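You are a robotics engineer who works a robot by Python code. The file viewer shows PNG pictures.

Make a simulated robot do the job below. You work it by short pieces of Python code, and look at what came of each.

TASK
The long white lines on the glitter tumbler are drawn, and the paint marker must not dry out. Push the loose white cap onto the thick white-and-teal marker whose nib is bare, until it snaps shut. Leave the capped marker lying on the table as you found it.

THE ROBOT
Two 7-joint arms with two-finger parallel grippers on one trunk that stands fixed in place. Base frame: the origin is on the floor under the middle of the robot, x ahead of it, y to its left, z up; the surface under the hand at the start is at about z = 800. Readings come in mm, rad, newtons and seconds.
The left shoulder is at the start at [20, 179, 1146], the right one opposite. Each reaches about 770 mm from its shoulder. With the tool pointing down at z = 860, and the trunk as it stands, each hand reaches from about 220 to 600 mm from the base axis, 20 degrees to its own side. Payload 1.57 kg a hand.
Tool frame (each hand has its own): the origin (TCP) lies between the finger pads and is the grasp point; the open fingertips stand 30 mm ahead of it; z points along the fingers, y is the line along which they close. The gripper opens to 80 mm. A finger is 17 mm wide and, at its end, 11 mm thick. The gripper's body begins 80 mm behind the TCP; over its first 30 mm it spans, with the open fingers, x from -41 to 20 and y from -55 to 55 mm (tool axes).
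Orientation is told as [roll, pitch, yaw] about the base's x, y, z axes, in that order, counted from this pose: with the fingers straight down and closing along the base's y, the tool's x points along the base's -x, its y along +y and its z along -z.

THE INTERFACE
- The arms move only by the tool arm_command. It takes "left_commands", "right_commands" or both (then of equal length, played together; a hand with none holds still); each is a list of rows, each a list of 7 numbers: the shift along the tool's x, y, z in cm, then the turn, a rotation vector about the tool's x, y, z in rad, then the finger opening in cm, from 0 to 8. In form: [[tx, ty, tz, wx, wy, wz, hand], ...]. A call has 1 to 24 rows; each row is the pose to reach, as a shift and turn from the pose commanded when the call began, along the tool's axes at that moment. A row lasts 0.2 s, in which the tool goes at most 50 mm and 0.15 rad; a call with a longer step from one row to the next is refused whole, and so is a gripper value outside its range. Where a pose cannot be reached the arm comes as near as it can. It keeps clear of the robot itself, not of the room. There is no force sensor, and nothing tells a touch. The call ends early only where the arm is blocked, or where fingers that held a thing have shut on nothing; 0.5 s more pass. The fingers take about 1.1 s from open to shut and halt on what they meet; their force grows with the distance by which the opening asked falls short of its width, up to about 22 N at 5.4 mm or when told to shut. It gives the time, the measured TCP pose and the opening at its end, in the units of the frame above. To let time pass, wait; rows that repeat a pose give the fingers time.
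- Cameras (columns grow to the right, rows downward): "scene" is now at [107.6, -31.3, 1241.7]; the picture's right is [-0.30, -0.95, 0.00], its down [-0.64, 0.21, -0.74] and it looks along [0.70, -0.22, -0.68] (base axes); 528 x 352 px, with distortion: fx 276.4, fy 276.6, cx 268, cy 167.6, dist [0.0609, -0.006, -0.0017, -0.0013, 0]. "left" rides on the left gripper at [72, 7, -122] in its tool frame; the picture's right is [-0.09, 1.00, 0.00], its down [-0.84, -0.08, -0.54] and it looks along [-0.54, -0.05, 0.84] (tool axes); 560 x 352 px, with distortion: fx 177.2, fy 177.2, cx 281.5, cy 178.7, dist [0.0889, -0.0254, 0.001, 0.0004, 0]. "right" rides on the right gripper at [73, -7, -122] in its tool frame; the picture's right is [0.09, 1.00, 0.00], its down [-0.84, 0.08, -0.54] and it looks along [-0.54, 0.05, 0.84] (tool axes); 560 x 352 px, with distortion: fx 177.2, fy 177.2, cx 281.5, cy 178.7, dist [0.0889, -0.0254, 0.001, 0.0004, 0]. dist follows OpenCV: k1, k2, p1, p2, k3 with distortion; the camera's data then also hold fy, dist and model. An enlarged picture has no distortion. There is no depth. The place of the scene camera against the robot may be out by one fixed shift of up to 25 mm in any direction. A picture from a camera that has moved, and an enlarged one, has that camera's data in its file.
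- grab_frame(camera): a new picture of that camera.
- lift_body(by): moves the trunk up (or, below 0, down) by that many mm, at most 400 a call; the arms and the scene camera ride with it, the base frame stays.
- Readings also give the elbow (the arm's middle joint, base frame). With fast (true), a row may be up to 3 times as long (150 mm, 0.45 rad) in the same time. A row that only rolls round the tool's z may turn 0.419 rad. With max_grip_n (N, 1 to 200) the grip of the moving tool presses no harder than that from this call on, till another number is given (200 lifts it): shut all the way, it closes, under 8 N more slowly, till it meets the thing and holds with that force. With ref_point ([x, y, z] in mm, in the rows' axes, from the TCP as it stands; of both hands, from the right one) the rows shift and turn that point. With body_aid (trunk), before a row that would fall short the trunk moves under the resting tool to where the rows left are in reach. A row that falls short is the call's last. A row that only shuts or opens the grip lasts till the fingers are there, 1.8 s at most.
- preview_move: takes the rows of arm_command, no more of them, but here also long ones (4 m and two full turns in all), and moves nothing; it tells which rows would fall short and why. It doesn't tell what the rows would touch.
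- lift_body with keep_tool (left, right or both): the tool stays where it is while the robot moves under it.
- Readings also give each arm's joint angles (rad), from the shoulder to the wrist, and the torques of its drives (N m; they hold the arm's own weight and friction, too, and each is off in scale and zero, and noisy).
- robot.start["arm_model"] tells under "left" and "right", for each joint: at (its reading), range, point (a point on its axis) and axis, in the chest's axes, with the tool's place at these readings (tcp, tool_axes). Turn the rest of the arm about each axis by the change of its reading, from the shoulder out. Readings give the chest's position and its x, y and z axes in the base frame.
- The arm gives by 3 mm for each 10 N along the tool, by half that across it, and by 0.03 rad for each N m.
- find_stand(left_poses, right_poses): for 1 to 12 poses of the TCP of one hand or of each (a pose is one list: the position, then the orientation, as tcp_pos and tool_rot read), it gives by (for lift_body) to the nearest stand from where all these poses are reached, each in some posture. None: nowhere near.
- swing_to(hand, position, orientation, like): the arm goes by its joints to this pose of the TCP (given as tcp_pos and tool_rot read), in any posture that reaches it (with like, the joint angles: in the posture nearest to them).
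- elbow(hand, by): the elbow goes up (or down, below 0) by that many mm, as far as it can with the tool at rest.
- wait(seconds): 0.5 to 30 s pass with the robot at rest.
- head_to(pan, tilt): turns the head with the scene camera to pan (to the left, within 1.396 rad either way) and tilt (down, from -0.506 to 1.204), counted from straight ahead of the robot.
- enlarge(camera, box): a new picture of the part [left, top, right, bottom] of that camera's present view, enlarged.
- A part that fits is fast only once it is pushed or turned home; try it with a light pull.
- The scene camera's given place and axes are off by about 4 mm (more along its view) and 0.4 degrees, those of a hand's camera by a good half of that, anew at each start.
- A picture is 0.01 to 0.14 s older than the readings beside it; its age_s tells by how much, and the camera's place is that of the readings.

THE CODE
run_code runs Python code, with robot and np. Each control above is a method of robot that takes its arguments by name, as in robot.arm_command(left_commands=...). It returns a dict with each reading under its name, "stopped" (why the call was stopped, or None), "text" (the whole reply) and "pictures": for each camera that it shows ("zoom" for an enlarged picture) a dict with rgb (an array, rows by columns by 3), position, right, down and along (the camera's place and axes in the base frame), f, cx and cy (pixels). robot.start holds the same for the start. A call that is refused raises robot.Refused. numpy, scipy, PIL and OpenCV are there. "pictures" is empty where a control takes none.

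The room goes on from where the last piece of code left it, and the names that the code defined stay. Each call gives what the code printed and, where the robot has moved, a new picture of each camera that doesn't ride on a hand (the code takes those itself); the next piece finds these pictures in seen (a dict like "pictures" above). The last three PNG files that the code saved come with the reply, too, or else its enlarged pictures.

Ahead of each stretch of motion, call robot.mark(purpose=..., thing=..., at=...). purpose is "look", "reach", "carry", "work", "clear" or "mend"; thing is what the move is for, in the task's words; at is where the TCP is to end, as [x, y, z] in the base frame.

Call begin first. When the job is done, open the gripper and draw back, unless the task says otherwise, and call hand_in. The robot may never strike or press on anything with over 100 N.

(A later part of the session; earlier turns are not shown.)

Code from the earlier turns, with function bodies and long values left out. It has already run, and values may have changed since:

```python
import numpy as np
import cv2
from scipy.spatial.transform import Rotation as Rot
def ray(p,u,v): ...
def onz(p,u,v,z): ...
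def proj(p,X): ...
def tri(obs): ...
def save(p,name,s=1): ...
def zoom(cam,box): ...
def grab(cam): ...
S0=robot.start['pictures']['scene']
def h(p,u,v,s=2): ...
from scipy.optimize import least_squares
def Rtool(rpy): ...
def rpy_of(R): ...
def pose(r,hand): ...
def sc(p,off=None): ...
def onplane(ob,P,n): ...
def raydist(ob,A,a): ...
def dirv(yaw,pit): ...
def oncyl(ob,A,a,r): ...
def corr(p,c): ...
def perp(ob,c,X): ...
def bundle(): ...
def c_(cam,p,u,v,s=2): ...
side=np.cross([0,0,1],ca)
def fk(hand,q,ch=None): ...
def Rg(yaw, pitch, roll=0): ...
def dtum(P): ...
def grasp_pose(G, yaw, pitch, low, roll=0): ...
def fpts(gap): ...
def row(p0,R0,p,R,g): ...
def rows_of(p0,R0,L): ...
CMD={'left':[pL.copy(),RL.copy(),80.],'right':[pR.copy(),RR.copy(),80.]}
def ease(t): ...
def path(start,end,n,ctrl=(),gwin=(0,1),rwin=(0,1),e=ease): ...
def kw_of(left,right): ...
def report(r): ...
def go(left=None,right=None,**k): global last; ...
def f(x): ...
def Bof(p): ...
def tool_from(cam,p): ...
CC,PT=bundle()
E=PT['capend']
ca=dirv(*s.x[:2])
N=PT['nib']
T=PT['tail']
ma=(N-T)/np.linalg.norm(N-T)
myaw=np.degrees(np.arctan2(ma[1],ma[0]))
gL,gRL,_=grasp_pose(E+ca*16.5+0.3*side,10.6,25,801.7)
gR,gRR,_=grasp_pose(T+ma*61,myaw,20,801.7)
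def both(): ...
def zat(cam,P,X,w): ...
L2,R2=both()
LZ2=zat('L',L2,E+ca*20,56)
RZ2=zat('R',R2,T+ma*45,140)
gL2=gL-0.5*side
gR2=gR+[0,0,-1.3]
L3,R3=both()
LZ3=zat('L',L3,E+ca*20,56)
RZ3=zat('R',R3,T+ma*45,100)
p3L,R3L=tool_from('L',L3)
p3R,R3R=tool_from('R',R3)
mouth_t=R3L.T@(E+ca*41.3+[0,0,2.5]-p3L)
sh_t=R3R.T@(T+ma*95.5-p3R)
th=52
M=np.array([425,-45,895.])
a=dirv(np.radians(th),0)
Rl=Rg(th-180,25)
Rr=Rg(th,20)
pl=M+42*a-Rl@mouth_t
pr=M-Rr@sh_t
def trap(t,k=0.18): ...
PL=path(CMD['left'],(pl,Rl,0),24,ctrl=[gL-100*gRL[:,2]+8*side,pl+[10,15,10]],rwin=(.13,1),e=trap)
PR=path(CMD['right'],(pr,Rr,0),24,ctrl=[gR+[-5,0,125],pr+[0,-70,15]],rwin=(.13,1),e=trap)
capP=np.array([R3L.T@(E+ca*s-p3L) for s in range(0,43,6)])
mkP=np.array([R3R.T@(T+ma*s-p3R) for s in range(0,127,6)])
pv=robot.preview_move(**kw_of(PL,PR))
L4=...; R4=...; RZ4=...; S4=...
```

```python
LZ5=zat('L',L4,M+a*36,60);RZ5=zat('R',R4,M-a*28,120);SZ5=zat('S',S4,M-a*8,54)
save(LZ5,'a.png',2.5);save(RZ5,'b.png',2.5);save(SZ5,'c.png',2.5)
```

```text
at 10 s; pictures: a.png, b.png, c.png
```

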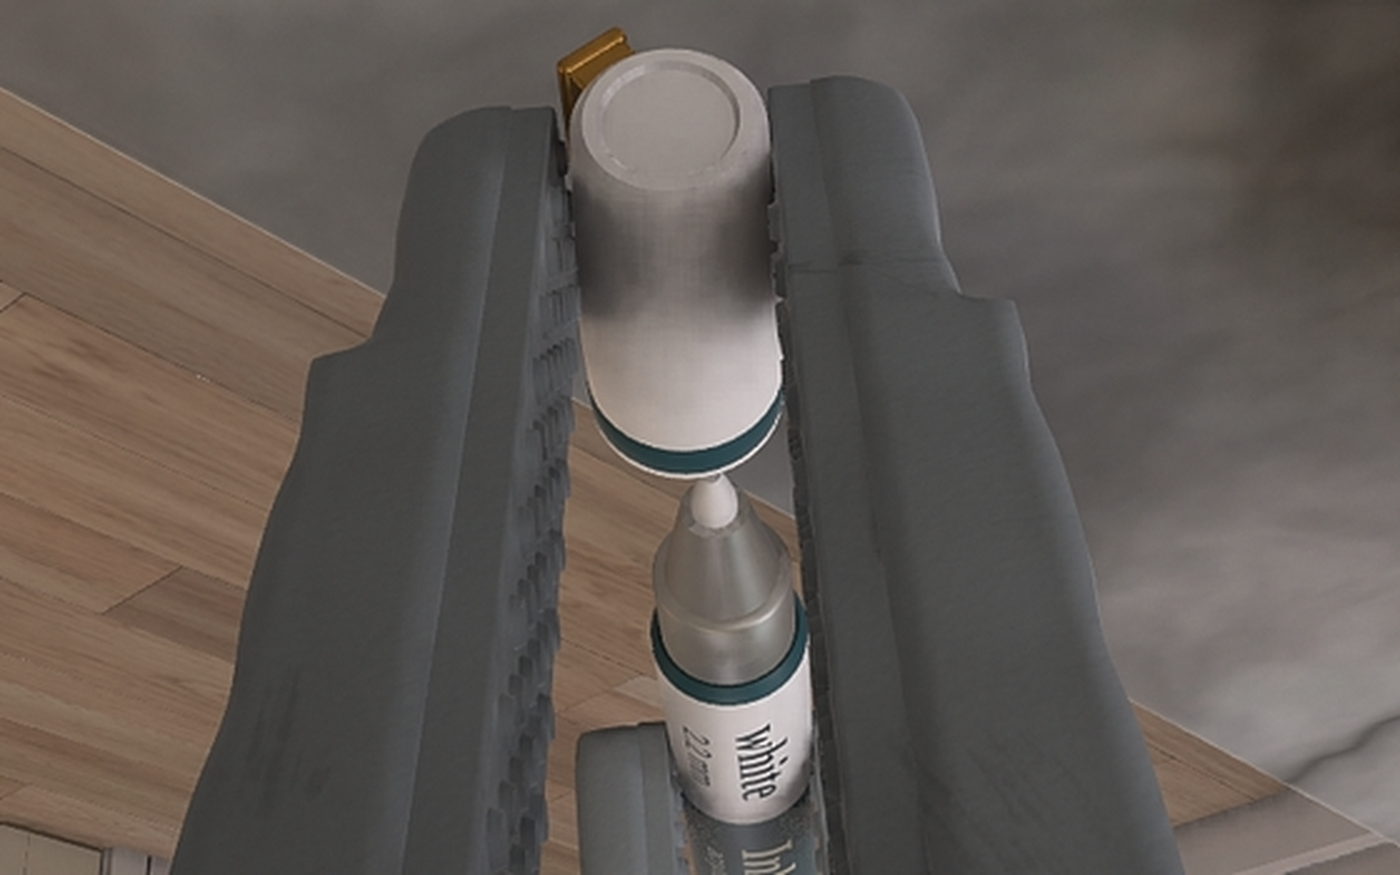

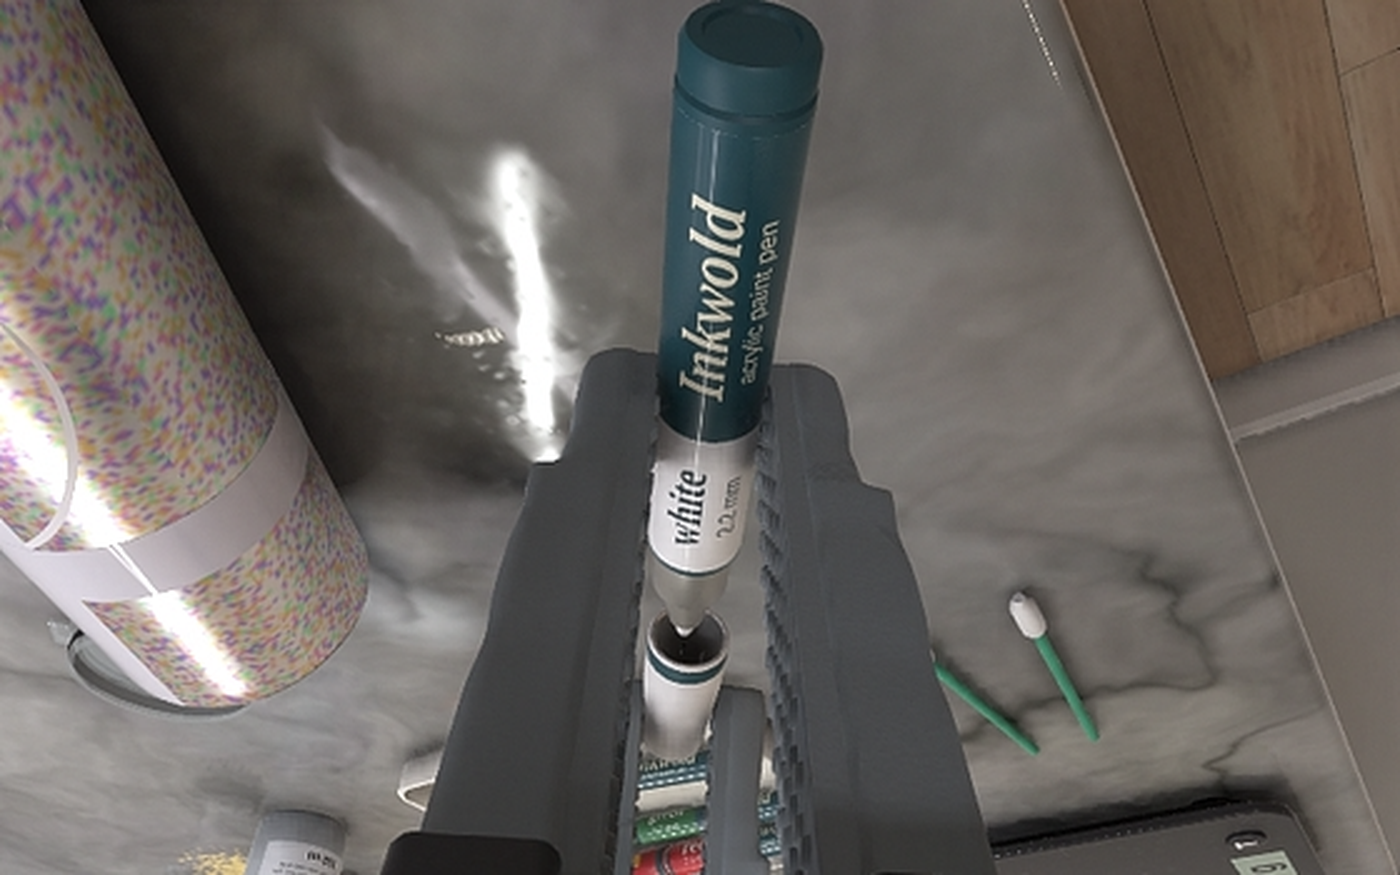

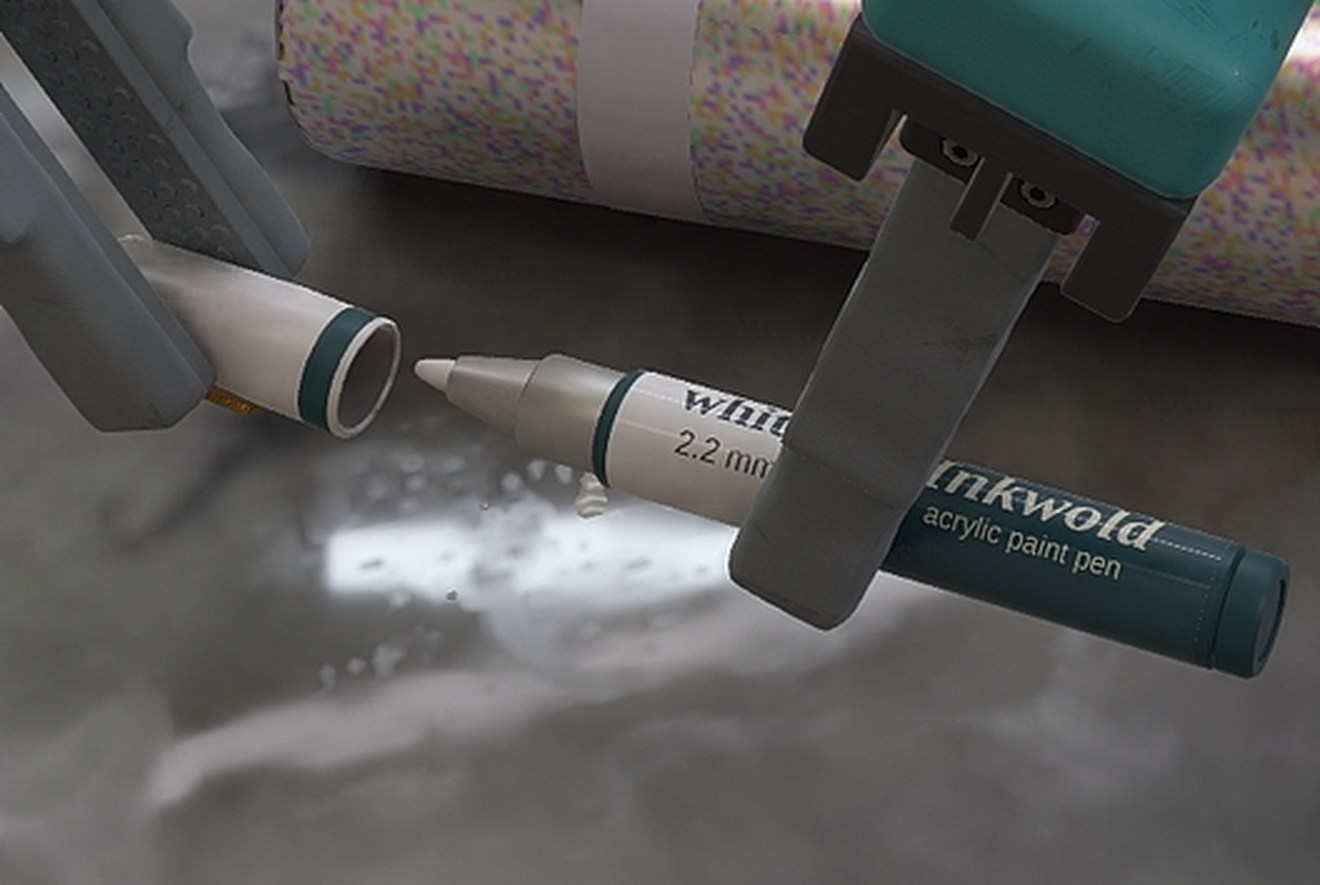

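```python
V={'L':corr(LZ5,CC['L']),'R':corr(RZ4,CC['R']),'R5':corr(RZ5,CC['R']),'S':corr(SZ5,CC['S'])};SCL={'L':2.5,'R':2,'R5':2.5,'S':2.5}
OB=[]
def add(kind,view,ps):
    for u,v in ps: OB.append((kind,view[0],*ray(*h(V[view],u,v,SCL[view]))))
add('nib','R',[(565,392)]);add('nib','S',[(423,369)]);add('nib','L',[(712,483)])
add('ring','L',[(653,645),(672,682),(700,701),(730,706),(765,698),(795,673),(808,640)])
add('ring','R',[(497,228),(520,253),(550,268),(585,274),(620,271),(650,257),(668,238)])
add('ring','S',[(642,373),(624,398),(611,432),(606,462),(609,486)])
add('msil','S',[(660,375),(780,407),(960,462),(1230,542),(620,491),(735,526),(890,573),(1200,665)])
add('msil','R5',[(674,100),(815,112),(660,340),(777,350),(649,545),(741,550)])
add('tail','R5',[(752,33)]);add('tail','S',[(1273,620)])
add('mouth','R',[(506,398),(515,428),(540,449),(572,456),(605,452),(632,434),(644,405),(636,375),(615,356),(514,370)])
add('mouth','S',[(381,324),(393,335),(394,360),(384,394),(365,421),(347,430),(337,415),(340,385),(352,354),(367,333)])
add('band','R',[(492,435),(510,466),(540,487),(575,494),(610,487),(636,467),(648,444)])
add('band','L',[(591,395),(610,425),(645,445),(685,451),(725,444),(760,422),(781,392)])
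add('band','S',[(350,307),(328,325),(310,357),(299,392),(301,420)])
add('cend','L',[(668,119)])
add('csil','S',[(160,243),(290,281),(290,417)]);add('csil','L',[(570,150),(770,130)]);add('csil','R',[(485,500),(635,505),(484,600),(612,600)])
phi=np.linspace(0,2*np.pi,721)
def circ(C,ax,r):
    u=np.cross([0,0,1],ax);u/=np.linalg.norm(u);w=np.cross(ax,u)
    return C+r*(np.outer(np.cos(phi),u)+np.outer(np.sin(phi),w))
def dcirc(o,d,C,ax,r):
    P=circ(C,ax,r);v=P-o;v=v-np.outer(v@d,d);i=np.argmin((v*v).sum(1));t=np.cross(ax,P[i]-C);n=np.cross(t,d);return v[i]@n/np.linalg.norm(n)
def dline(o,d,A,ax):
    n=np.cross(d,ax);n/=np.linalg.norm(n);return abs((o-A)@n),np.linalg.solve(np.array([ax,-d,n]).T,o-A)[0]
def dpt(o,d,X): v=X-o;return v-d*(v@d)
sh0=np.array([28.7,-95.5,8.25,7.4,8.9,5,41.3,0.043]);shs=np.array([1,1,.1,.4,.15,1,.4,.005])
def res(x):
    Ms=x[:3];m=dirv(*x[3:5]);Cm=x[5:8];c=dirv(*x[8:10]);off=dict(zip('LRS',x[10:19].reshape(3,3)))
    sn,st,rm,ri,rb,sb,cl,tp=x[19:27];r=[]
    for k,vw,o,d in OB:
        o=o+off[vw]
        if k=='nib': r+=list(dpt(o,d,Ms+m*sn)/.2)
        elif k=='tail': r+=list(dpt(o,d,Ms+m*st)/.25)
        elif k=='cend': r+=list(dpt(o,d,Cm+c*cl)/.15)
        elif k=='ring': r.append(dcirc(o,d,Ms-1.7*m,m,rm)/.12)
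        elif k=='mouth': r.append(dcirc(o,d,Cm,c,ri)/.12)
        elif k=='band': r.append(dcirc(o,d,Cm+c*sb,c,rb)/.12)
        elif k=='msil': r.append((dline(o,d,Ms,m)[0]-rm)/.15)
        elif k=='csil': dd,s=dline(o,d,Cm,c);r.append((dd-(rb+.1-tp*(s-sb)))/.2)
    return np.r_[r,x[10:19]/1.0,(x[19:27]-sh0)/shs]
x0=np.r_[M,np.radians(th),0,M+42*a,np.radians(th),0,np.zeros(9),sh0]
s=least_squares(res,x0,x_scale='jac',diff_step=None);x=s.x
print('cost',2*s.cost,len(s.fun));print('off',x[10:19].reshape(3,3));print('shape',x[19:])
Ms=x[:3];m=dirv(*x[3:5]);Cm=x[5:8];c=dirv(*x[8:10]);X4=x.copy()
u_=np.cross([0,0,1],m);u_/=np.linalg.norm(u_);w_=np.cross(m,u_)
print('marker',Ms,np.degrees(x[3:5]),'cap',Cm,np.degrees(x[8:10]));print('mouth rel',(Cm-Ms)@m,(Cm-Ms)@u_,(Cm-Ms)@w_)
print('sd ang',np.degrees(np.sqrt(np.diag(np.linalg.inv(s.jac.T@s.jac)))[[3,4,8,9]]))
p4L,R4L=tool_from('L',L4);p4R,R4R=tool_from('R',R4)
print('in tool',R4L.T@(Cm-p4L),R4L.T@c,R4R.T@(Ms-p4R),R4R.T@m)
```

```text
cost 2284.296307033748 116
off [[-2.845  1.173  1.909]
 [-2.503 -1.643  3.552]
 [ 5.348  0.471 -5.462]]
shape [ 30.157 -92.663   8.24    7.788   8.296   8.602  44.733   0.034]
marker [422.115 -45.109 897.989] [51.96   0.365] cap [444.726 -13.936 894.172] [51.013  7.08 ]
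mouth rel 38.45898677611849 1.4011812683563631 -4.061730426863826
sd ang [0.061 0.12  0.129 0.32 ]
in tool [-26.72   -3.424  36.417] [ 0.842  0.02  -0.539] [-29.84    1.029  34.377] [-0.942 -0.     0.337]
at 10 s; pictures: none, as the robot has not moved
```

```python
def dcirc(o,d,C,ax,r,vis=True):
    P=circ(C,ax,r)
    if vis:
        e=(o-C)-ax*((o-C)@ax);e/=np.linalg.norm(e);P=P[(P-C)@e>-0.25*r]
    v=P-o;v=v-np.outer(v@d,d);i=np.argmin((v*v).sum(1));t=np.cross(ax,P[i]-C);n=np.cross(t,d);return v[i]@n/np.linalg.norm(n)
add('mc','S',[(365,377)]);add('mc','R',[(575,401)])
def res(x,kinds=None,lab=False):
    Ms=x[:3];m=dirv(*x[3:5]);Cm=x[5:8];c=dirv(*x[8:10]);off=dict(zip('LRS',x[10:19].reshape(3,3)))
    sn,st,rm,ri,rb,sb,cl,tp=x[19:27];r=[];D={}
    for k,vw,o,d in OB:
        if kinds and k not in kinds: continue
        o=o+off[vw]
        if k=='nib': e=list(dpt(o,d,Ms+m*sn)/.2)
        elif k=='tail': e=list(dpt(o,d,Ms+m*st)/.25)
        elif k=='cend': e=list(dpt(o,d,Cm+c*cl)/.15)
        elif k=='mc': e=list(dpt(o,d,Cm)/.3)
        elif k=='ring': e=[dcirc(o,d,Ms-1.7*m,m,rm)/.12]
        elif k=='mouth': e=[dcirc(o,d,Cm,c,ri,False)/.12]
        elif k=='band': e=[dcirc(o,d,Cm+c*sb,c,rb)/.12]
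        elif k=='msil': e=[(dline(o,d,Ms,m)[0]-rm)/.15]
        elif k=='csil': dd,s=dline(o,d,Cm,c);e=[(dd-(rb+.1-tp*(s-sb)))/.2]
        r+=e;D.setdefault((k,vw),[]).append(round(float(e[0] if len(e)==1 else np.linalg.norm(e)),1))
    if lab: return D
    return np.r_[r,x[10:19]/1.0,(x[19:27]-sh0)/shs]
s=least_squares(lambda x:res(x,('nib','tail','cend','mc')),x0,x_scale='jac');print(2*s.cost,s.x[10:19])
s=least_squares(res,s.x,x_scale='jac');x=s.x
print('cost',2*s.cost,len(s.fun));print('off',x[10:19].reshape(3,3));print('shape',x[19:])
for k,v in res(x,lab=True).items(): print(k,v)
Ms=x[:3];m=dirv(*x[3:5]);Cm=x[5:8];c=dirv(*x[8:10]);X4=x.copy()
u_=np.cross([0,0,1],m);u_/=np.linalg.norm(u_);w_=np.cross(m,u_)
print('marker',Ms,np.degrees(x[3:5]),'cap',Cm,np.degrees(x[8:10]));print('mouth rel',(Cm-Ms)@m,(Cm-Ms)@u_,(Cm-Ms)@w_)
print('in tool',R4L.T@(Cm-p4L),R4L.T@c,R4R.T@(Ms-p4R),R4R.T@m)
print(S4['position'],S4['along'],S0['position'],S0['along'])
```

```text
4.243790781374098 [-0.725  0.54   0.081  0.318 -1.07  -0.267  0.407  0.531  0.186]
cost 131.44103063285968 122
off [[-0.482  0.984  0.223]
 [-0.169 -1.706  0.33 ]
 [ 0.651  0.722 -0.553]]
shape [ 30.513 -93.289   8.351   7.604   8.851   5.068  41.123   0.037]
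('nib', 'R') [1.2]
('nib', 'S') [1.8]
('nib', 'L') [0.1]
('ring', 'L') [-0.2, -0.6, 0.3, 0.3, 0.3, -0.3, -0.4]
('ring', 'R') [-3.8, -2.0, -0.4, 0.6, 0.2, 0.1, 0.3]
('ring', 'S') [0.1, 1.2, 1.1, 0.7, -1.3]
('msil', 'S') [-2.2, 0.7, -1.0, -1.4, 0.4, 0.3, 0.1, -1.9]
('msil', 'R') [-0.4, -0.4, 0.1, 2.1, -0.2, 0.6]
('tail', 'R') [0.4]
('tail', 'S') [1.0]
('mouth', 'R') [1.3, -0.3, -0.4, 1.3, 1.2, 1.1, 0.4, -0.5, 0.4, 0.9]
('mouth', 'S') [-2.9, -0.1, -0.8, -1.8, -0.7, 0.2, 0.4, -0.2, -1.2, -1.9]
('band', 'R') [0.6, 1.5, 0.4, -0.0, 0.0, 0.9, 0.8]
('band', 'L') [0.8, 1.3, -0.0, -0.8, -0.4, -0.3, 0.0]
('band', 'S') [0.3, 0.5, 0.5, -1.0, -1.7]
('cend', 'L') [1.3]
('csil', 'S') [0.0, 2.4, -1.1]
('csil', 'L') [-2.2, -0.1]
('csil', 'R') [0.7, 1.2, -1.0, 3.3]
('mc', 'S') [0.7]
('mc', 'R') [0.7]
marker [423.952 -45.771 895.523] [51.979  0.53 ] cap [447.25  -13.805 891.275] [50.586  4.06 ]
mouth rel 39.49133415456247 1.3358306217028177 -4.613864135880402
in tool [-23.983  -1.509  38.319] [ 0.869  0.028 -0.494] [-29.568  -0.832  36.899] [-0.942  0.     0.334]
[ 107.7  -31.3 1241.5] [ 0.701 -0.224 -0.677] [ 107.6  -31.3 1241.7] [ 0.701 -0.224 -0.677]
at 10 s; pictures: none, as the robot has not moved
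```

```python
def rot_between(a_,b_):
    v=np.cross(a_,b_);n=np.linalg.norm(v);return Rot.from_rotvec(v/n*np.arctan2(n,a_@b_)).as_matrix()
dR=rot_between(c,m);tgt=Ms+m*19
pc,Rc,_=CMD['left']
pn=tgt+dR@(pc-Cm);Rn=dR@Rc
PL=path(CMD['left'],(pn,Rn,0),6,ctrl=[pn+m*17],rwin=(0,.7))
robot.mark(purpose='carry',thing='white cap over the nib of the marker',at=[float(v) for v in pn])
r6=go(PL)
L6,R6=both();S6=grab('scene')
LZ6=zat('L',L6,Ms+m*20,54);RZ6=zat('R',R6,Ms+m*15,48);SZ6=zat('S',S6,Ms+m*12,44)
save(LZ6,'a.png',2.5);save(RZ6,'b.png',2.5);save(SZ6,'c.png',2.5)
```

```text
t 11.7 stopped None
left [462.2   1.5 917.9] err [ 1.369  1.539 -0.372] [-0.002 -0.003  0.004] gap 15.1 
  q [1.388, 0.311, -1.377, 1.061, 1.848, -1.552, -1.47] 
  tau [14.39, -0.45, 5.02, 0.12, 0.42, -0.04, -0.17] elbow [302.1, 242.8, 1097.2]
right [399.7 -78.9 920.6] err [ 2.024 -0.508  0.407] [0.007 0.002 0.   ] gap 15.3 
  q [1.47, 0.843, -1.552, 2.053, -1.765, 1.215, -2.817] 
  tau [11.1, 1.05, 4.55, 0.52, -0.08, -0.28, 0.03] elbow [233.8, -379.6, 1126.6]
chest [0.1, -0.0, 1145.6]
left cam-based [460.225   2.402 916.812] err [-0.606  2.44  -1.461] [-0.005  0.     0.006]
right cam-based [398.375 -77.064 920.15 ] err [ 0.699  1.328 -0.043] [ 0.002  0.001 -0.001]
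at 12 s; pictures: scene, a.png, b.png, c.png
```

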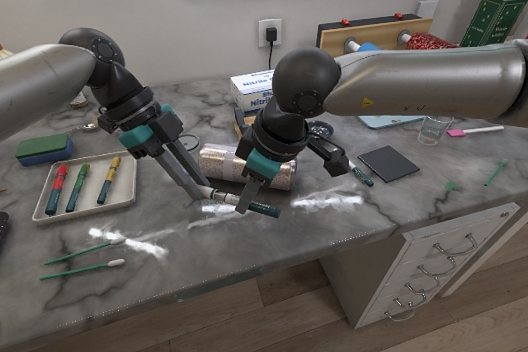

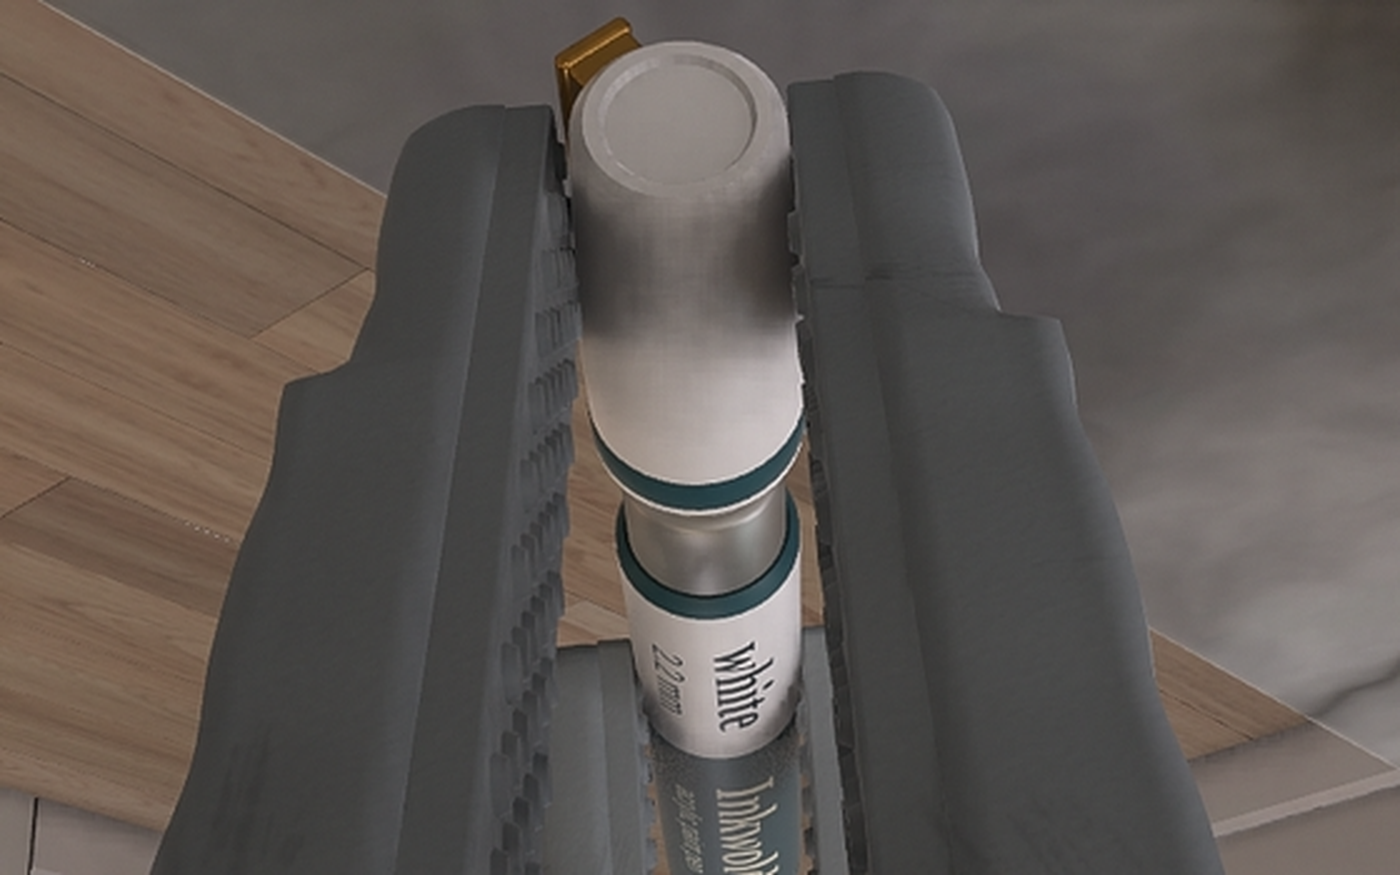

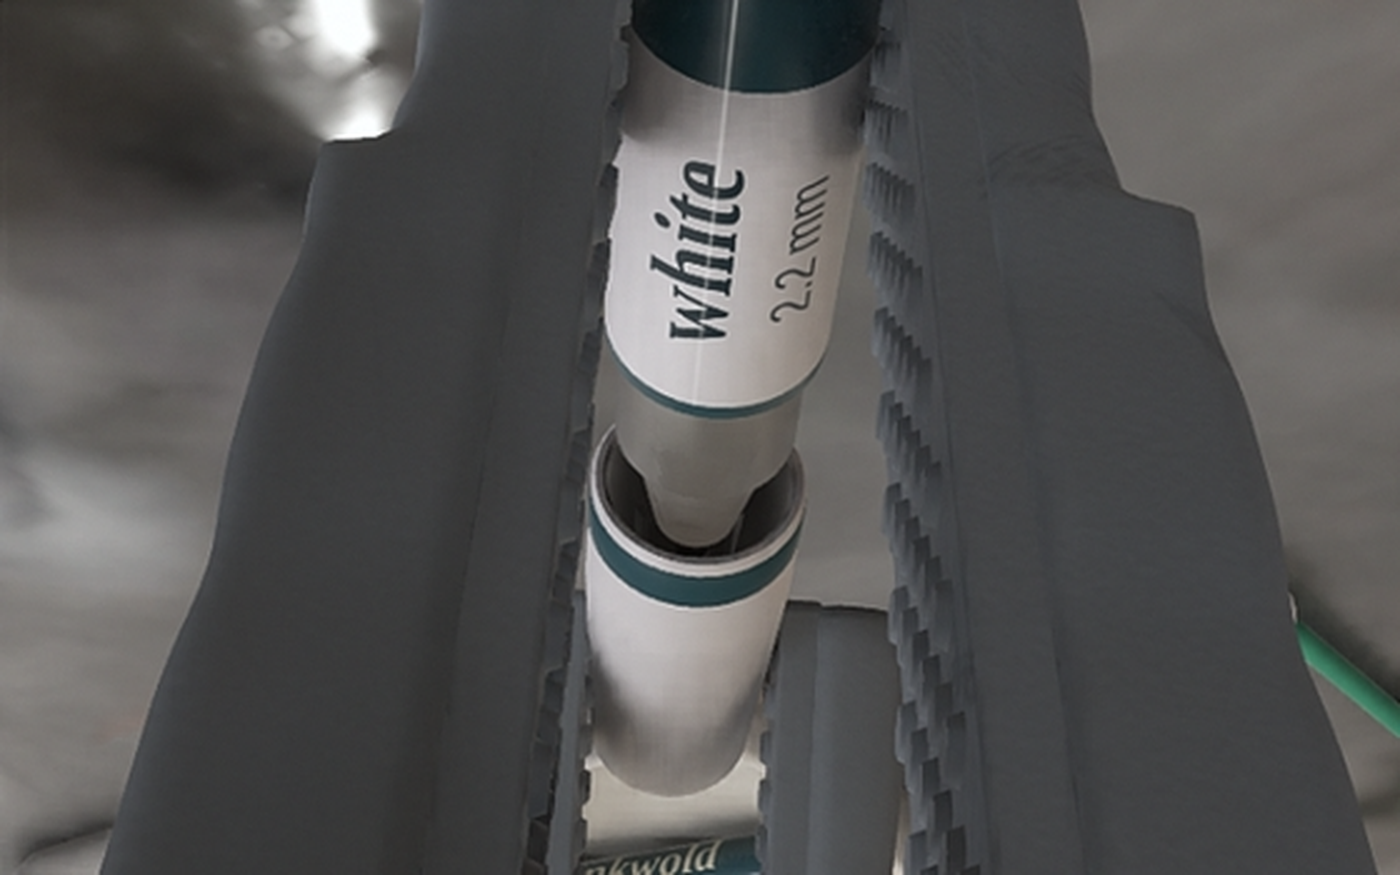

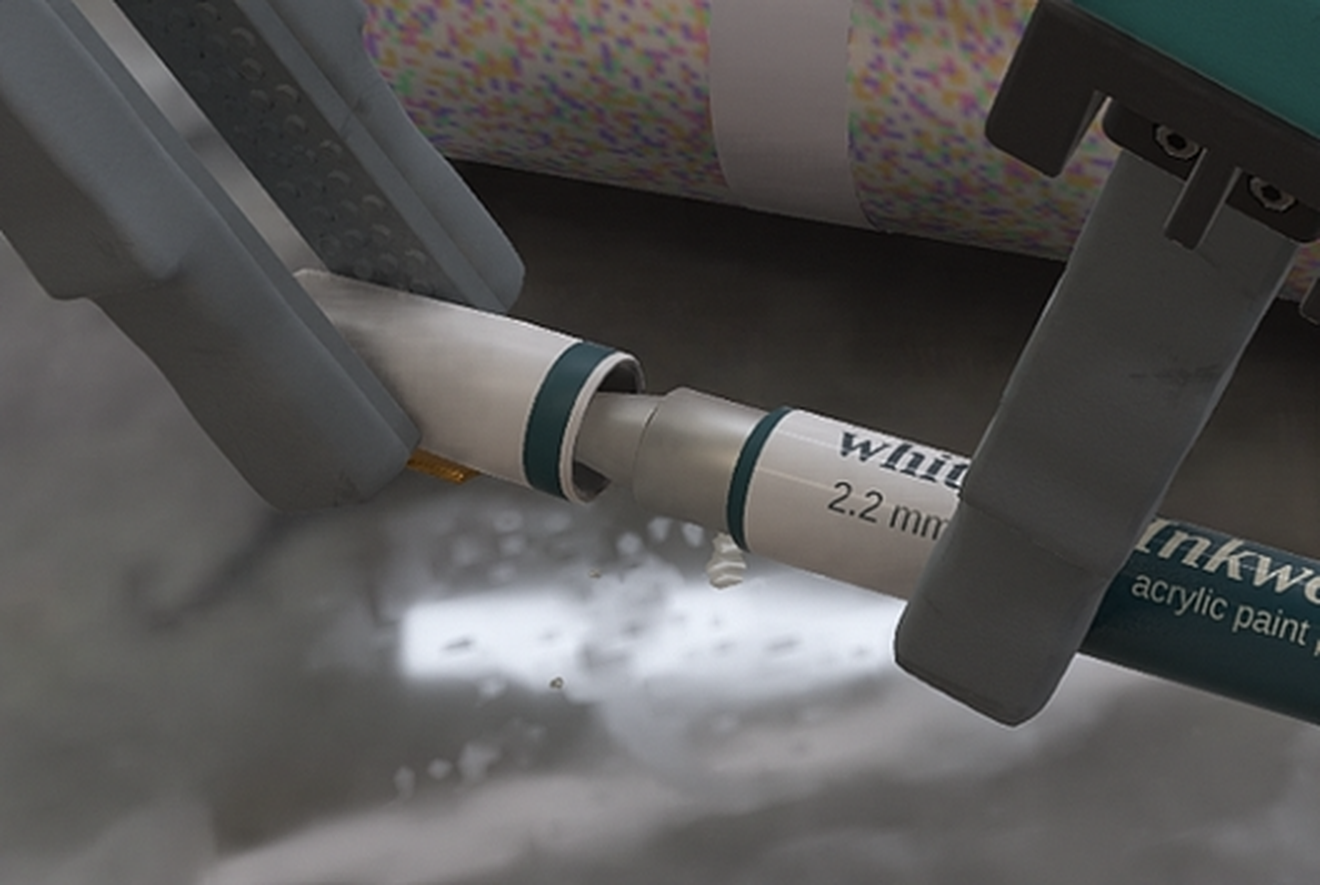

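```python
V.update({'L':corr(LZ6,CC['L']),'R':corr(RZ6,CC['R']),'S5':corr(SZ5,CC['S']),'S':corr(SZ6,CC['S'])});SCL.update({'R':2.5,'S5':2.5})
OB=[o for o in OB if o[0] in('msil','tail') or (o[0]=='nib' and o[1]!='L')]
add('ring','L',[(617,545),(635,587),(668,611),(708,618),(748,610),(782,583),(800,545)])
add('ring','R',[(612,352),(635,378),(672,399),(718,408),(765,403),(800,386),(823,362)])
add('ring','S',[(792,410),(770,438),(752,480),(745,520),(749,550)])
add('mouth','R',[(598,480),(610,518),(645,548),(692,559),(740,554),(778,531),(798,490),(790,455),(608,447)])
add('mouth','S',[(623,360),(638,375),(604,376),(586,408),(575,450),(574,480),(585,495),(605,484)])
add('band','R',[(591,528),(610,568),(650,598),(698,607),(745,598),(778,572),(796,540)])
add('band','L',[(593,421),(613,452),(652,476),(697,482),(742,474),(780,450),(803,418)])
add('band','S',[(583,341),(556,363),(535,402),(523,450),(527,485)])
add('cend','L',[(678,119)])
add('csil','S',[(340,277),(510,316),(420,452),(515,482)]);add('csil','R',[(586,600),(784,605)])
x0=X4.copy();x0[5:8]=Ms+m*20.5;x0[8:10]=x0[3:5]
s=least_squares(res,x0,x_scale='jac');x=s.x
print('cost',2*s.cost,len(s.fun));print('off',x[10:19].reshape(3,3));print('shape',x[19:])
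Ms=x[:3];m=dirv(*x[3:5]);Cm=x[5:8];c=dirv(*x[8:10]);X6=x.copy()
u_=np.cross([0,0,1],m);u_/=np.linalg.norm(u_);w_=np.cross(m,u_)
print('marker',Ms,np.degrees(x[3:5]),'cap',Cm,np.degrees(x[8:10]));print('mouth rel',(Cm-Ms)@m,(Cm-Ms)@u_,(Cm-Ms)@w_)
```

```text
cost 100.84750812420748 107
off [[-0.148 -0.355  0.682]
 [ 0.001 -0.898 -0.458]
 [ 0.147  1.253 -0.224]]
shape [ 30.637 -93.31    8.321   7.934   8.826   5.411  41.395   0.04 ]
marker [423.82  -45.277 895.129] [52.021  0.336] cap [436.23  -29.699 895.154] [52.082  1.664]
mouth rel 19.915541840043467 -0.19600539166044495 -0.09208114337323395
at 12 s; pictures: none, as the robot has not moved
```

```python
dR=Rot.from_rotvec(0.6*Rot.from_matrix(rot_between(c,m)).as_rotvec()).as_matrix()
pc,Rc,_=CMD['left']
home=Ms+dR@(pc-Cm);Rn=dR@Rc
pn=home-5*m
robot.mark(purpose='work',thing='push the white cap onto the marker until it snaps',at=[float(v) for v in pn])
r7=go(path(CMD['left'],(pn,Rn,0),8,rwin=(0,.35)))
def look3():
    Lp,Rp=both();Sp=grab('scene')
    A=zat('L',Lp,Ms+m*12,54);B=zat('R',Rp,Ms,48);C=zat('S',S6,Ms+m*0,44)
    save(A,'a.png',2);save(B,'b.png',2);save(C,'c.png',2.5)
    print('tcp distance along axis',(tool_from('L',Lp)[0]-tool_from('R',Rp)[0])@m,'was',(tool_from('L',L6)[0]-tool_from('R',R6)[0])@m)
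    return A,B,C
LZ7,RZ7,SZ7=look3()
```

```text
t 13.4 stopped None
left [448.6 -14.8 916.6] err [ 3.041  4.523 -1.08 ] [ 0.002 -0.004  0.004] gap 15.2 
  q [1.374, 0.307, -1.37, 1.131, 1.841, -1.529, -1.405] 
  tau [12.91, -3.73, 5.97, 2.28, 1.96, 0.41, -0.09] elbow [300.4, 241.2, 1094.0]
right [396.8 -81.9 920.3] err [-0.876 -3.508  0.107] [-0.004  0.    -0.005] gap 15.3 
  q [1.471, 0.846, -1.553, 2.061, -1.766, 1.223, -2.812] 
  tau [12.25, -0.86, 5.99, 0.53, -0.59, -2.28, -0.04] elbow [233.5, -375.7, 1124.4]
chest [0.2, -0.2, 1145.6]
left cam-based [448.096 -15.168 917.232] err [ 2.537  4.155 -0.448] [ 0.    -0.003  0.003]
right cam-based [397.693 -80.369 921.345] err [ 0.017 -1.977  1.152] [-0.005  0.003 -0.003]
tcp distance along axis 82.3845921563568 was 100.6769593259507
at 13 s; pictures: scene, a.png, b.png, c.png
```

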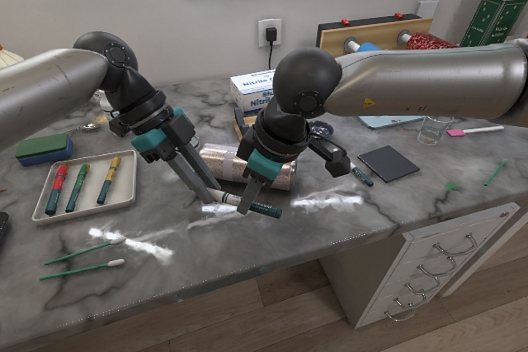

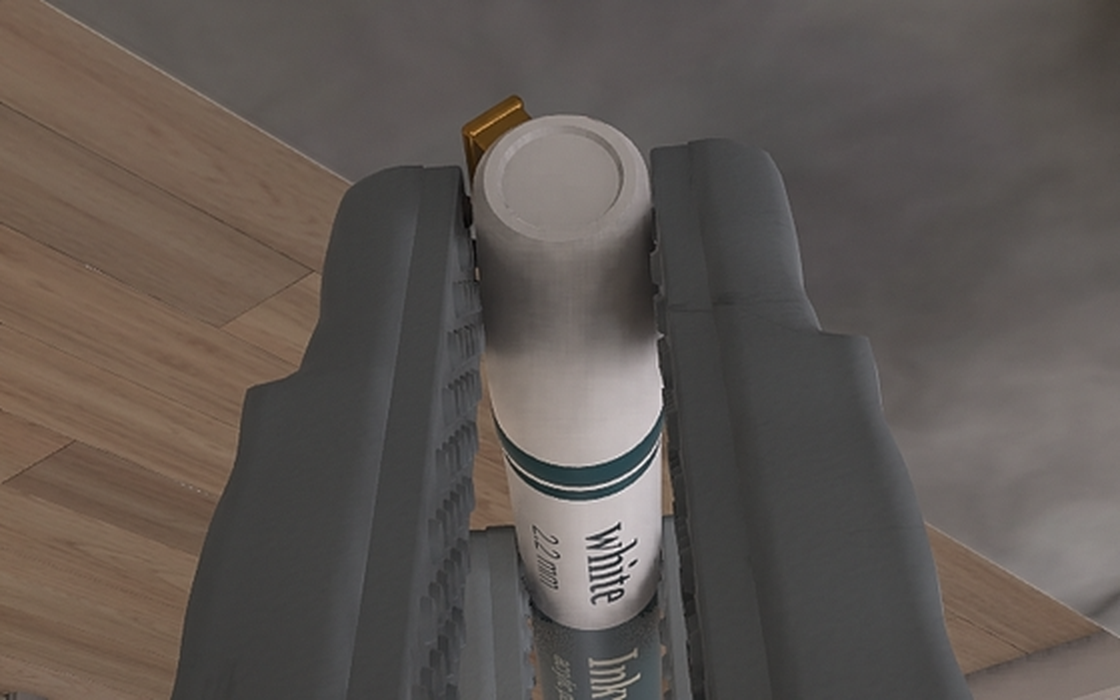

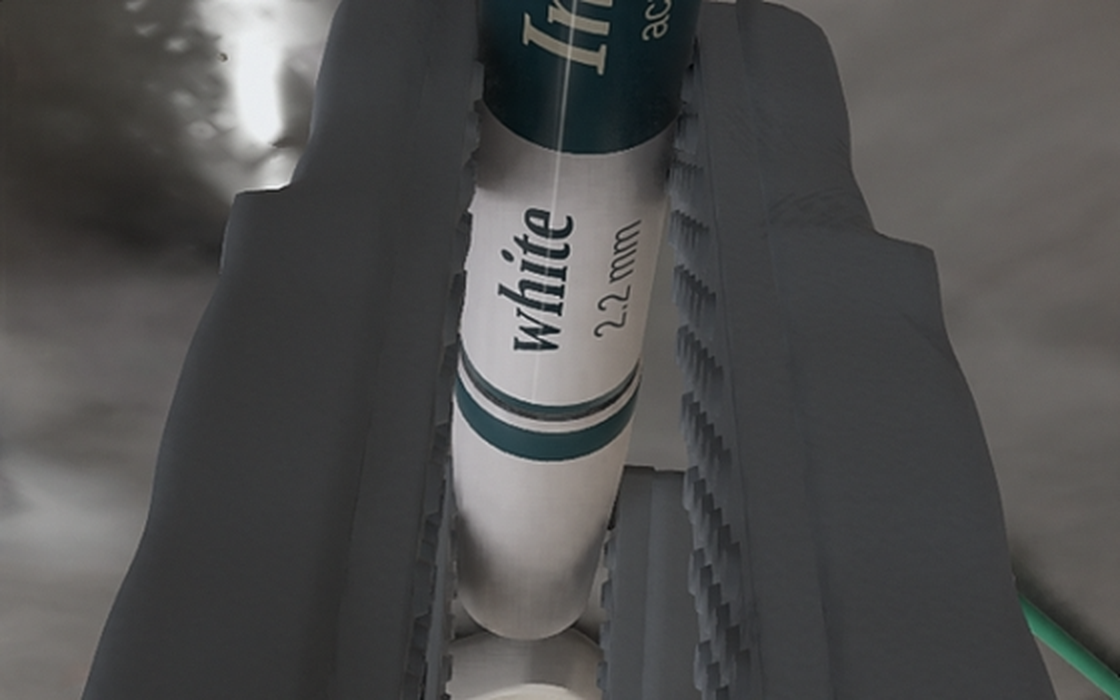

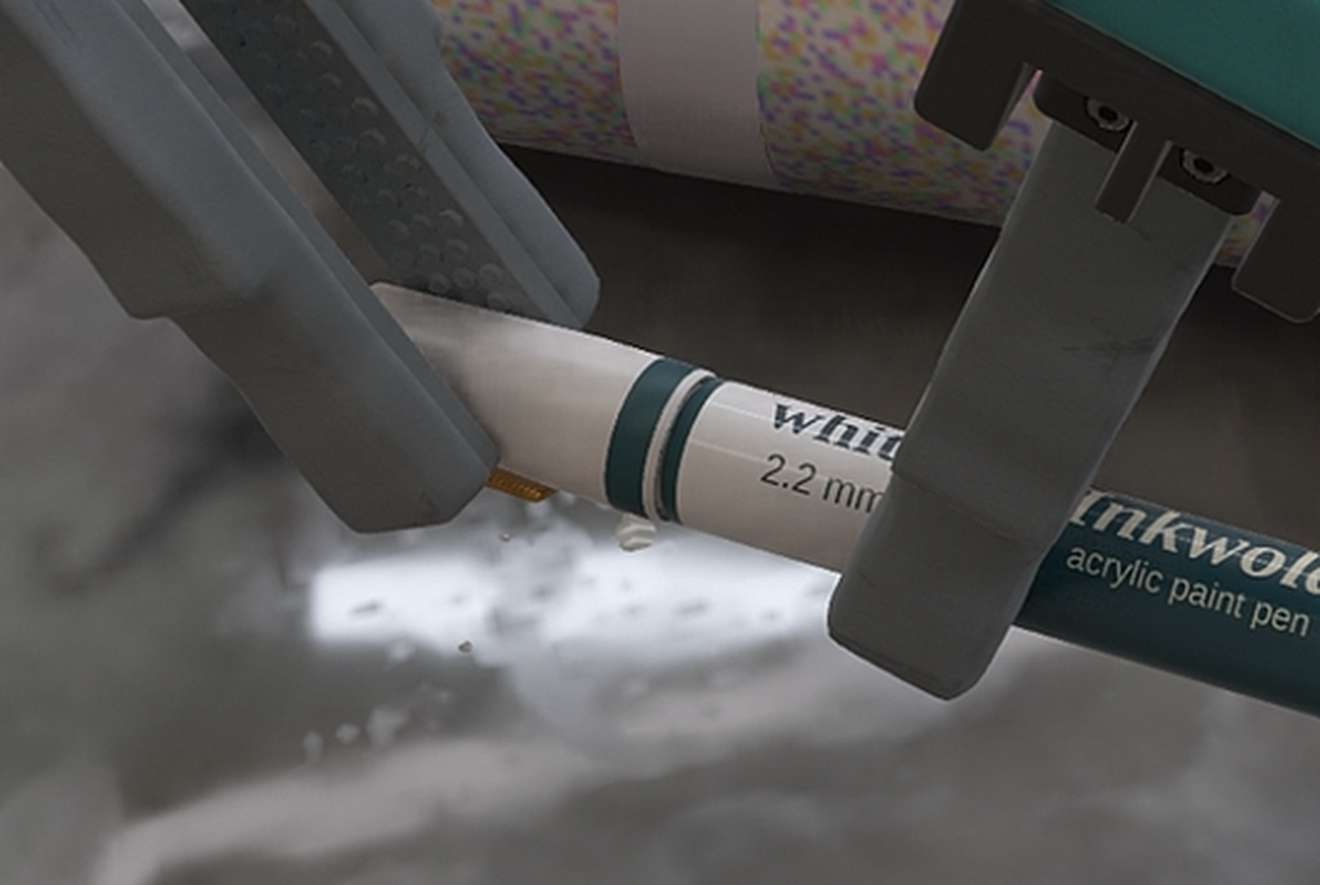

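```python
def seam(Z,A,ax,r=8.5,cam='S'):
    P=corr(Z,CC[cam]);e=P['position']-A;e-=ax*(e@ax);e/=np.linalg.norm(e);t=np.cross(ax,e)
    ss=np.arange(-14,14,.05);pr=0
    for k in(-1,-.5,0,.5,1):
        uv=proj(P,A+e*r+k*t+np.outer(ss,ax)).astype(np.float32)
        pr=pr+cv2.remap(P['rgb'][:,:,0].astype(np.float32),uv[None,:,0],uv[None,:,1],cv2.INTER_CUBIC)[0]/5
    thr=(np.median(pr)+pr.min())/2;i=np.nonzero(np.diff((pr>thr).astype(int)))[0]
    return ss[i],round(float(ss[i[-1]]-ss[i[0]]),2)
def axial(r,r0):
    out=[]
    for hd in('left','right'):
        q=np.array(r[hd+'_joint angles']);p,R,_=fk(hd,q);J=[]
        for i in range(7):
            q2=q.copy();q2[i]+=1e-4;p2,R2,_=fk(hd,q2);J.append(((p2+24*R2[:,2])-(p+24*R[:,2]))/1e-4/1000)
        W=np.array([1,1,1.5,2,5,5,5.]);dt=np.array(r[hd+'_joint torques'])-np.array(r0[hd+'_joint torques'])
        F=np.linalg.lstsq(np.array(J)*W[:,None],dt*W,rcond=None)[0];out.append(np.array([F@m,F@u_,F@w_]).round(1))
    return out
G7=zat('S',S6,Ms-3*m,30);print('seam',seam(G7,Ms,m),'force',axial(r7,r6))
pn=home-9*m
robot.mark(purpose='work',thing='push the white cap onto the marker until it snaps',at=[float(v) for v in pn])
r8=go(path(CMD['left'],(pn,Rn,0),3))
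LZ8,RZ8,SZ8=look3()
G8=zat('S',S6,Ms-5*m,30);print('seam',seam(G8,Ms,m),'force',axial(r8,r6))
save(np.hstack([G7['rgb'][90:270,170:360],G8['rgb'][90:270,170:360]]),'d.png',4)
```

```text
seam (array([-5.6 , -3.3 , -1.7 ,  2.85]), 8.45) force [array([-7.7, -0.9,  0.2]), array([ 9.5,  0.6, -1.2])]
t 14.4 stopped None
left [447.6 -16.7 917.9] err [4.503 5.775 0.243] [ 0.007 -0.007  0.006] gap 15.2 
  q [1.374, 0.307, -1.372, 1.143, 1.836, -1.525, -1.393] 
  tau [12.68, -5.68, 6.44, 3.69, 2.82, 0.48, -0.11] elbow [303.3, 242.4, 1094.0]
right [396.2 -81.2 921.2] err [-1.476 -2.808  1.007] [-0.003  0.003 -0.002] gap 15.3 
  q [1.473, 0.85, -1.553, 2.063, -1.765, 1.225, -2.812] 
  tau [12.5, -1.8, 6.14, 0.04, -0.95, -3.01, 0.03] elbow [229.0, -379.7, 1127.3]
chest [0.1, -0.1, 1145.6]
left cam-based [446.26  -16.562 916.121] err [ 3.163  5.913 -1.536] [ 0.007 -0.007  0.005]
right cam-based [395.454 -80.904 920.381] err [-2.222 -2.513  0.188] [-0.007  0.005 -0.005]
tcp distance along axis 81.95484068579862 was 100.6769593259507
seam (array([-7.15, -4.7 , -3.25,  1.3 ]), 8.45) force [array([-11.7,  -0.6,   1.1]), array([14. , -0.1, -3.4])]
at 14 s; pictures: scene, b.png, c.png, d.png
```

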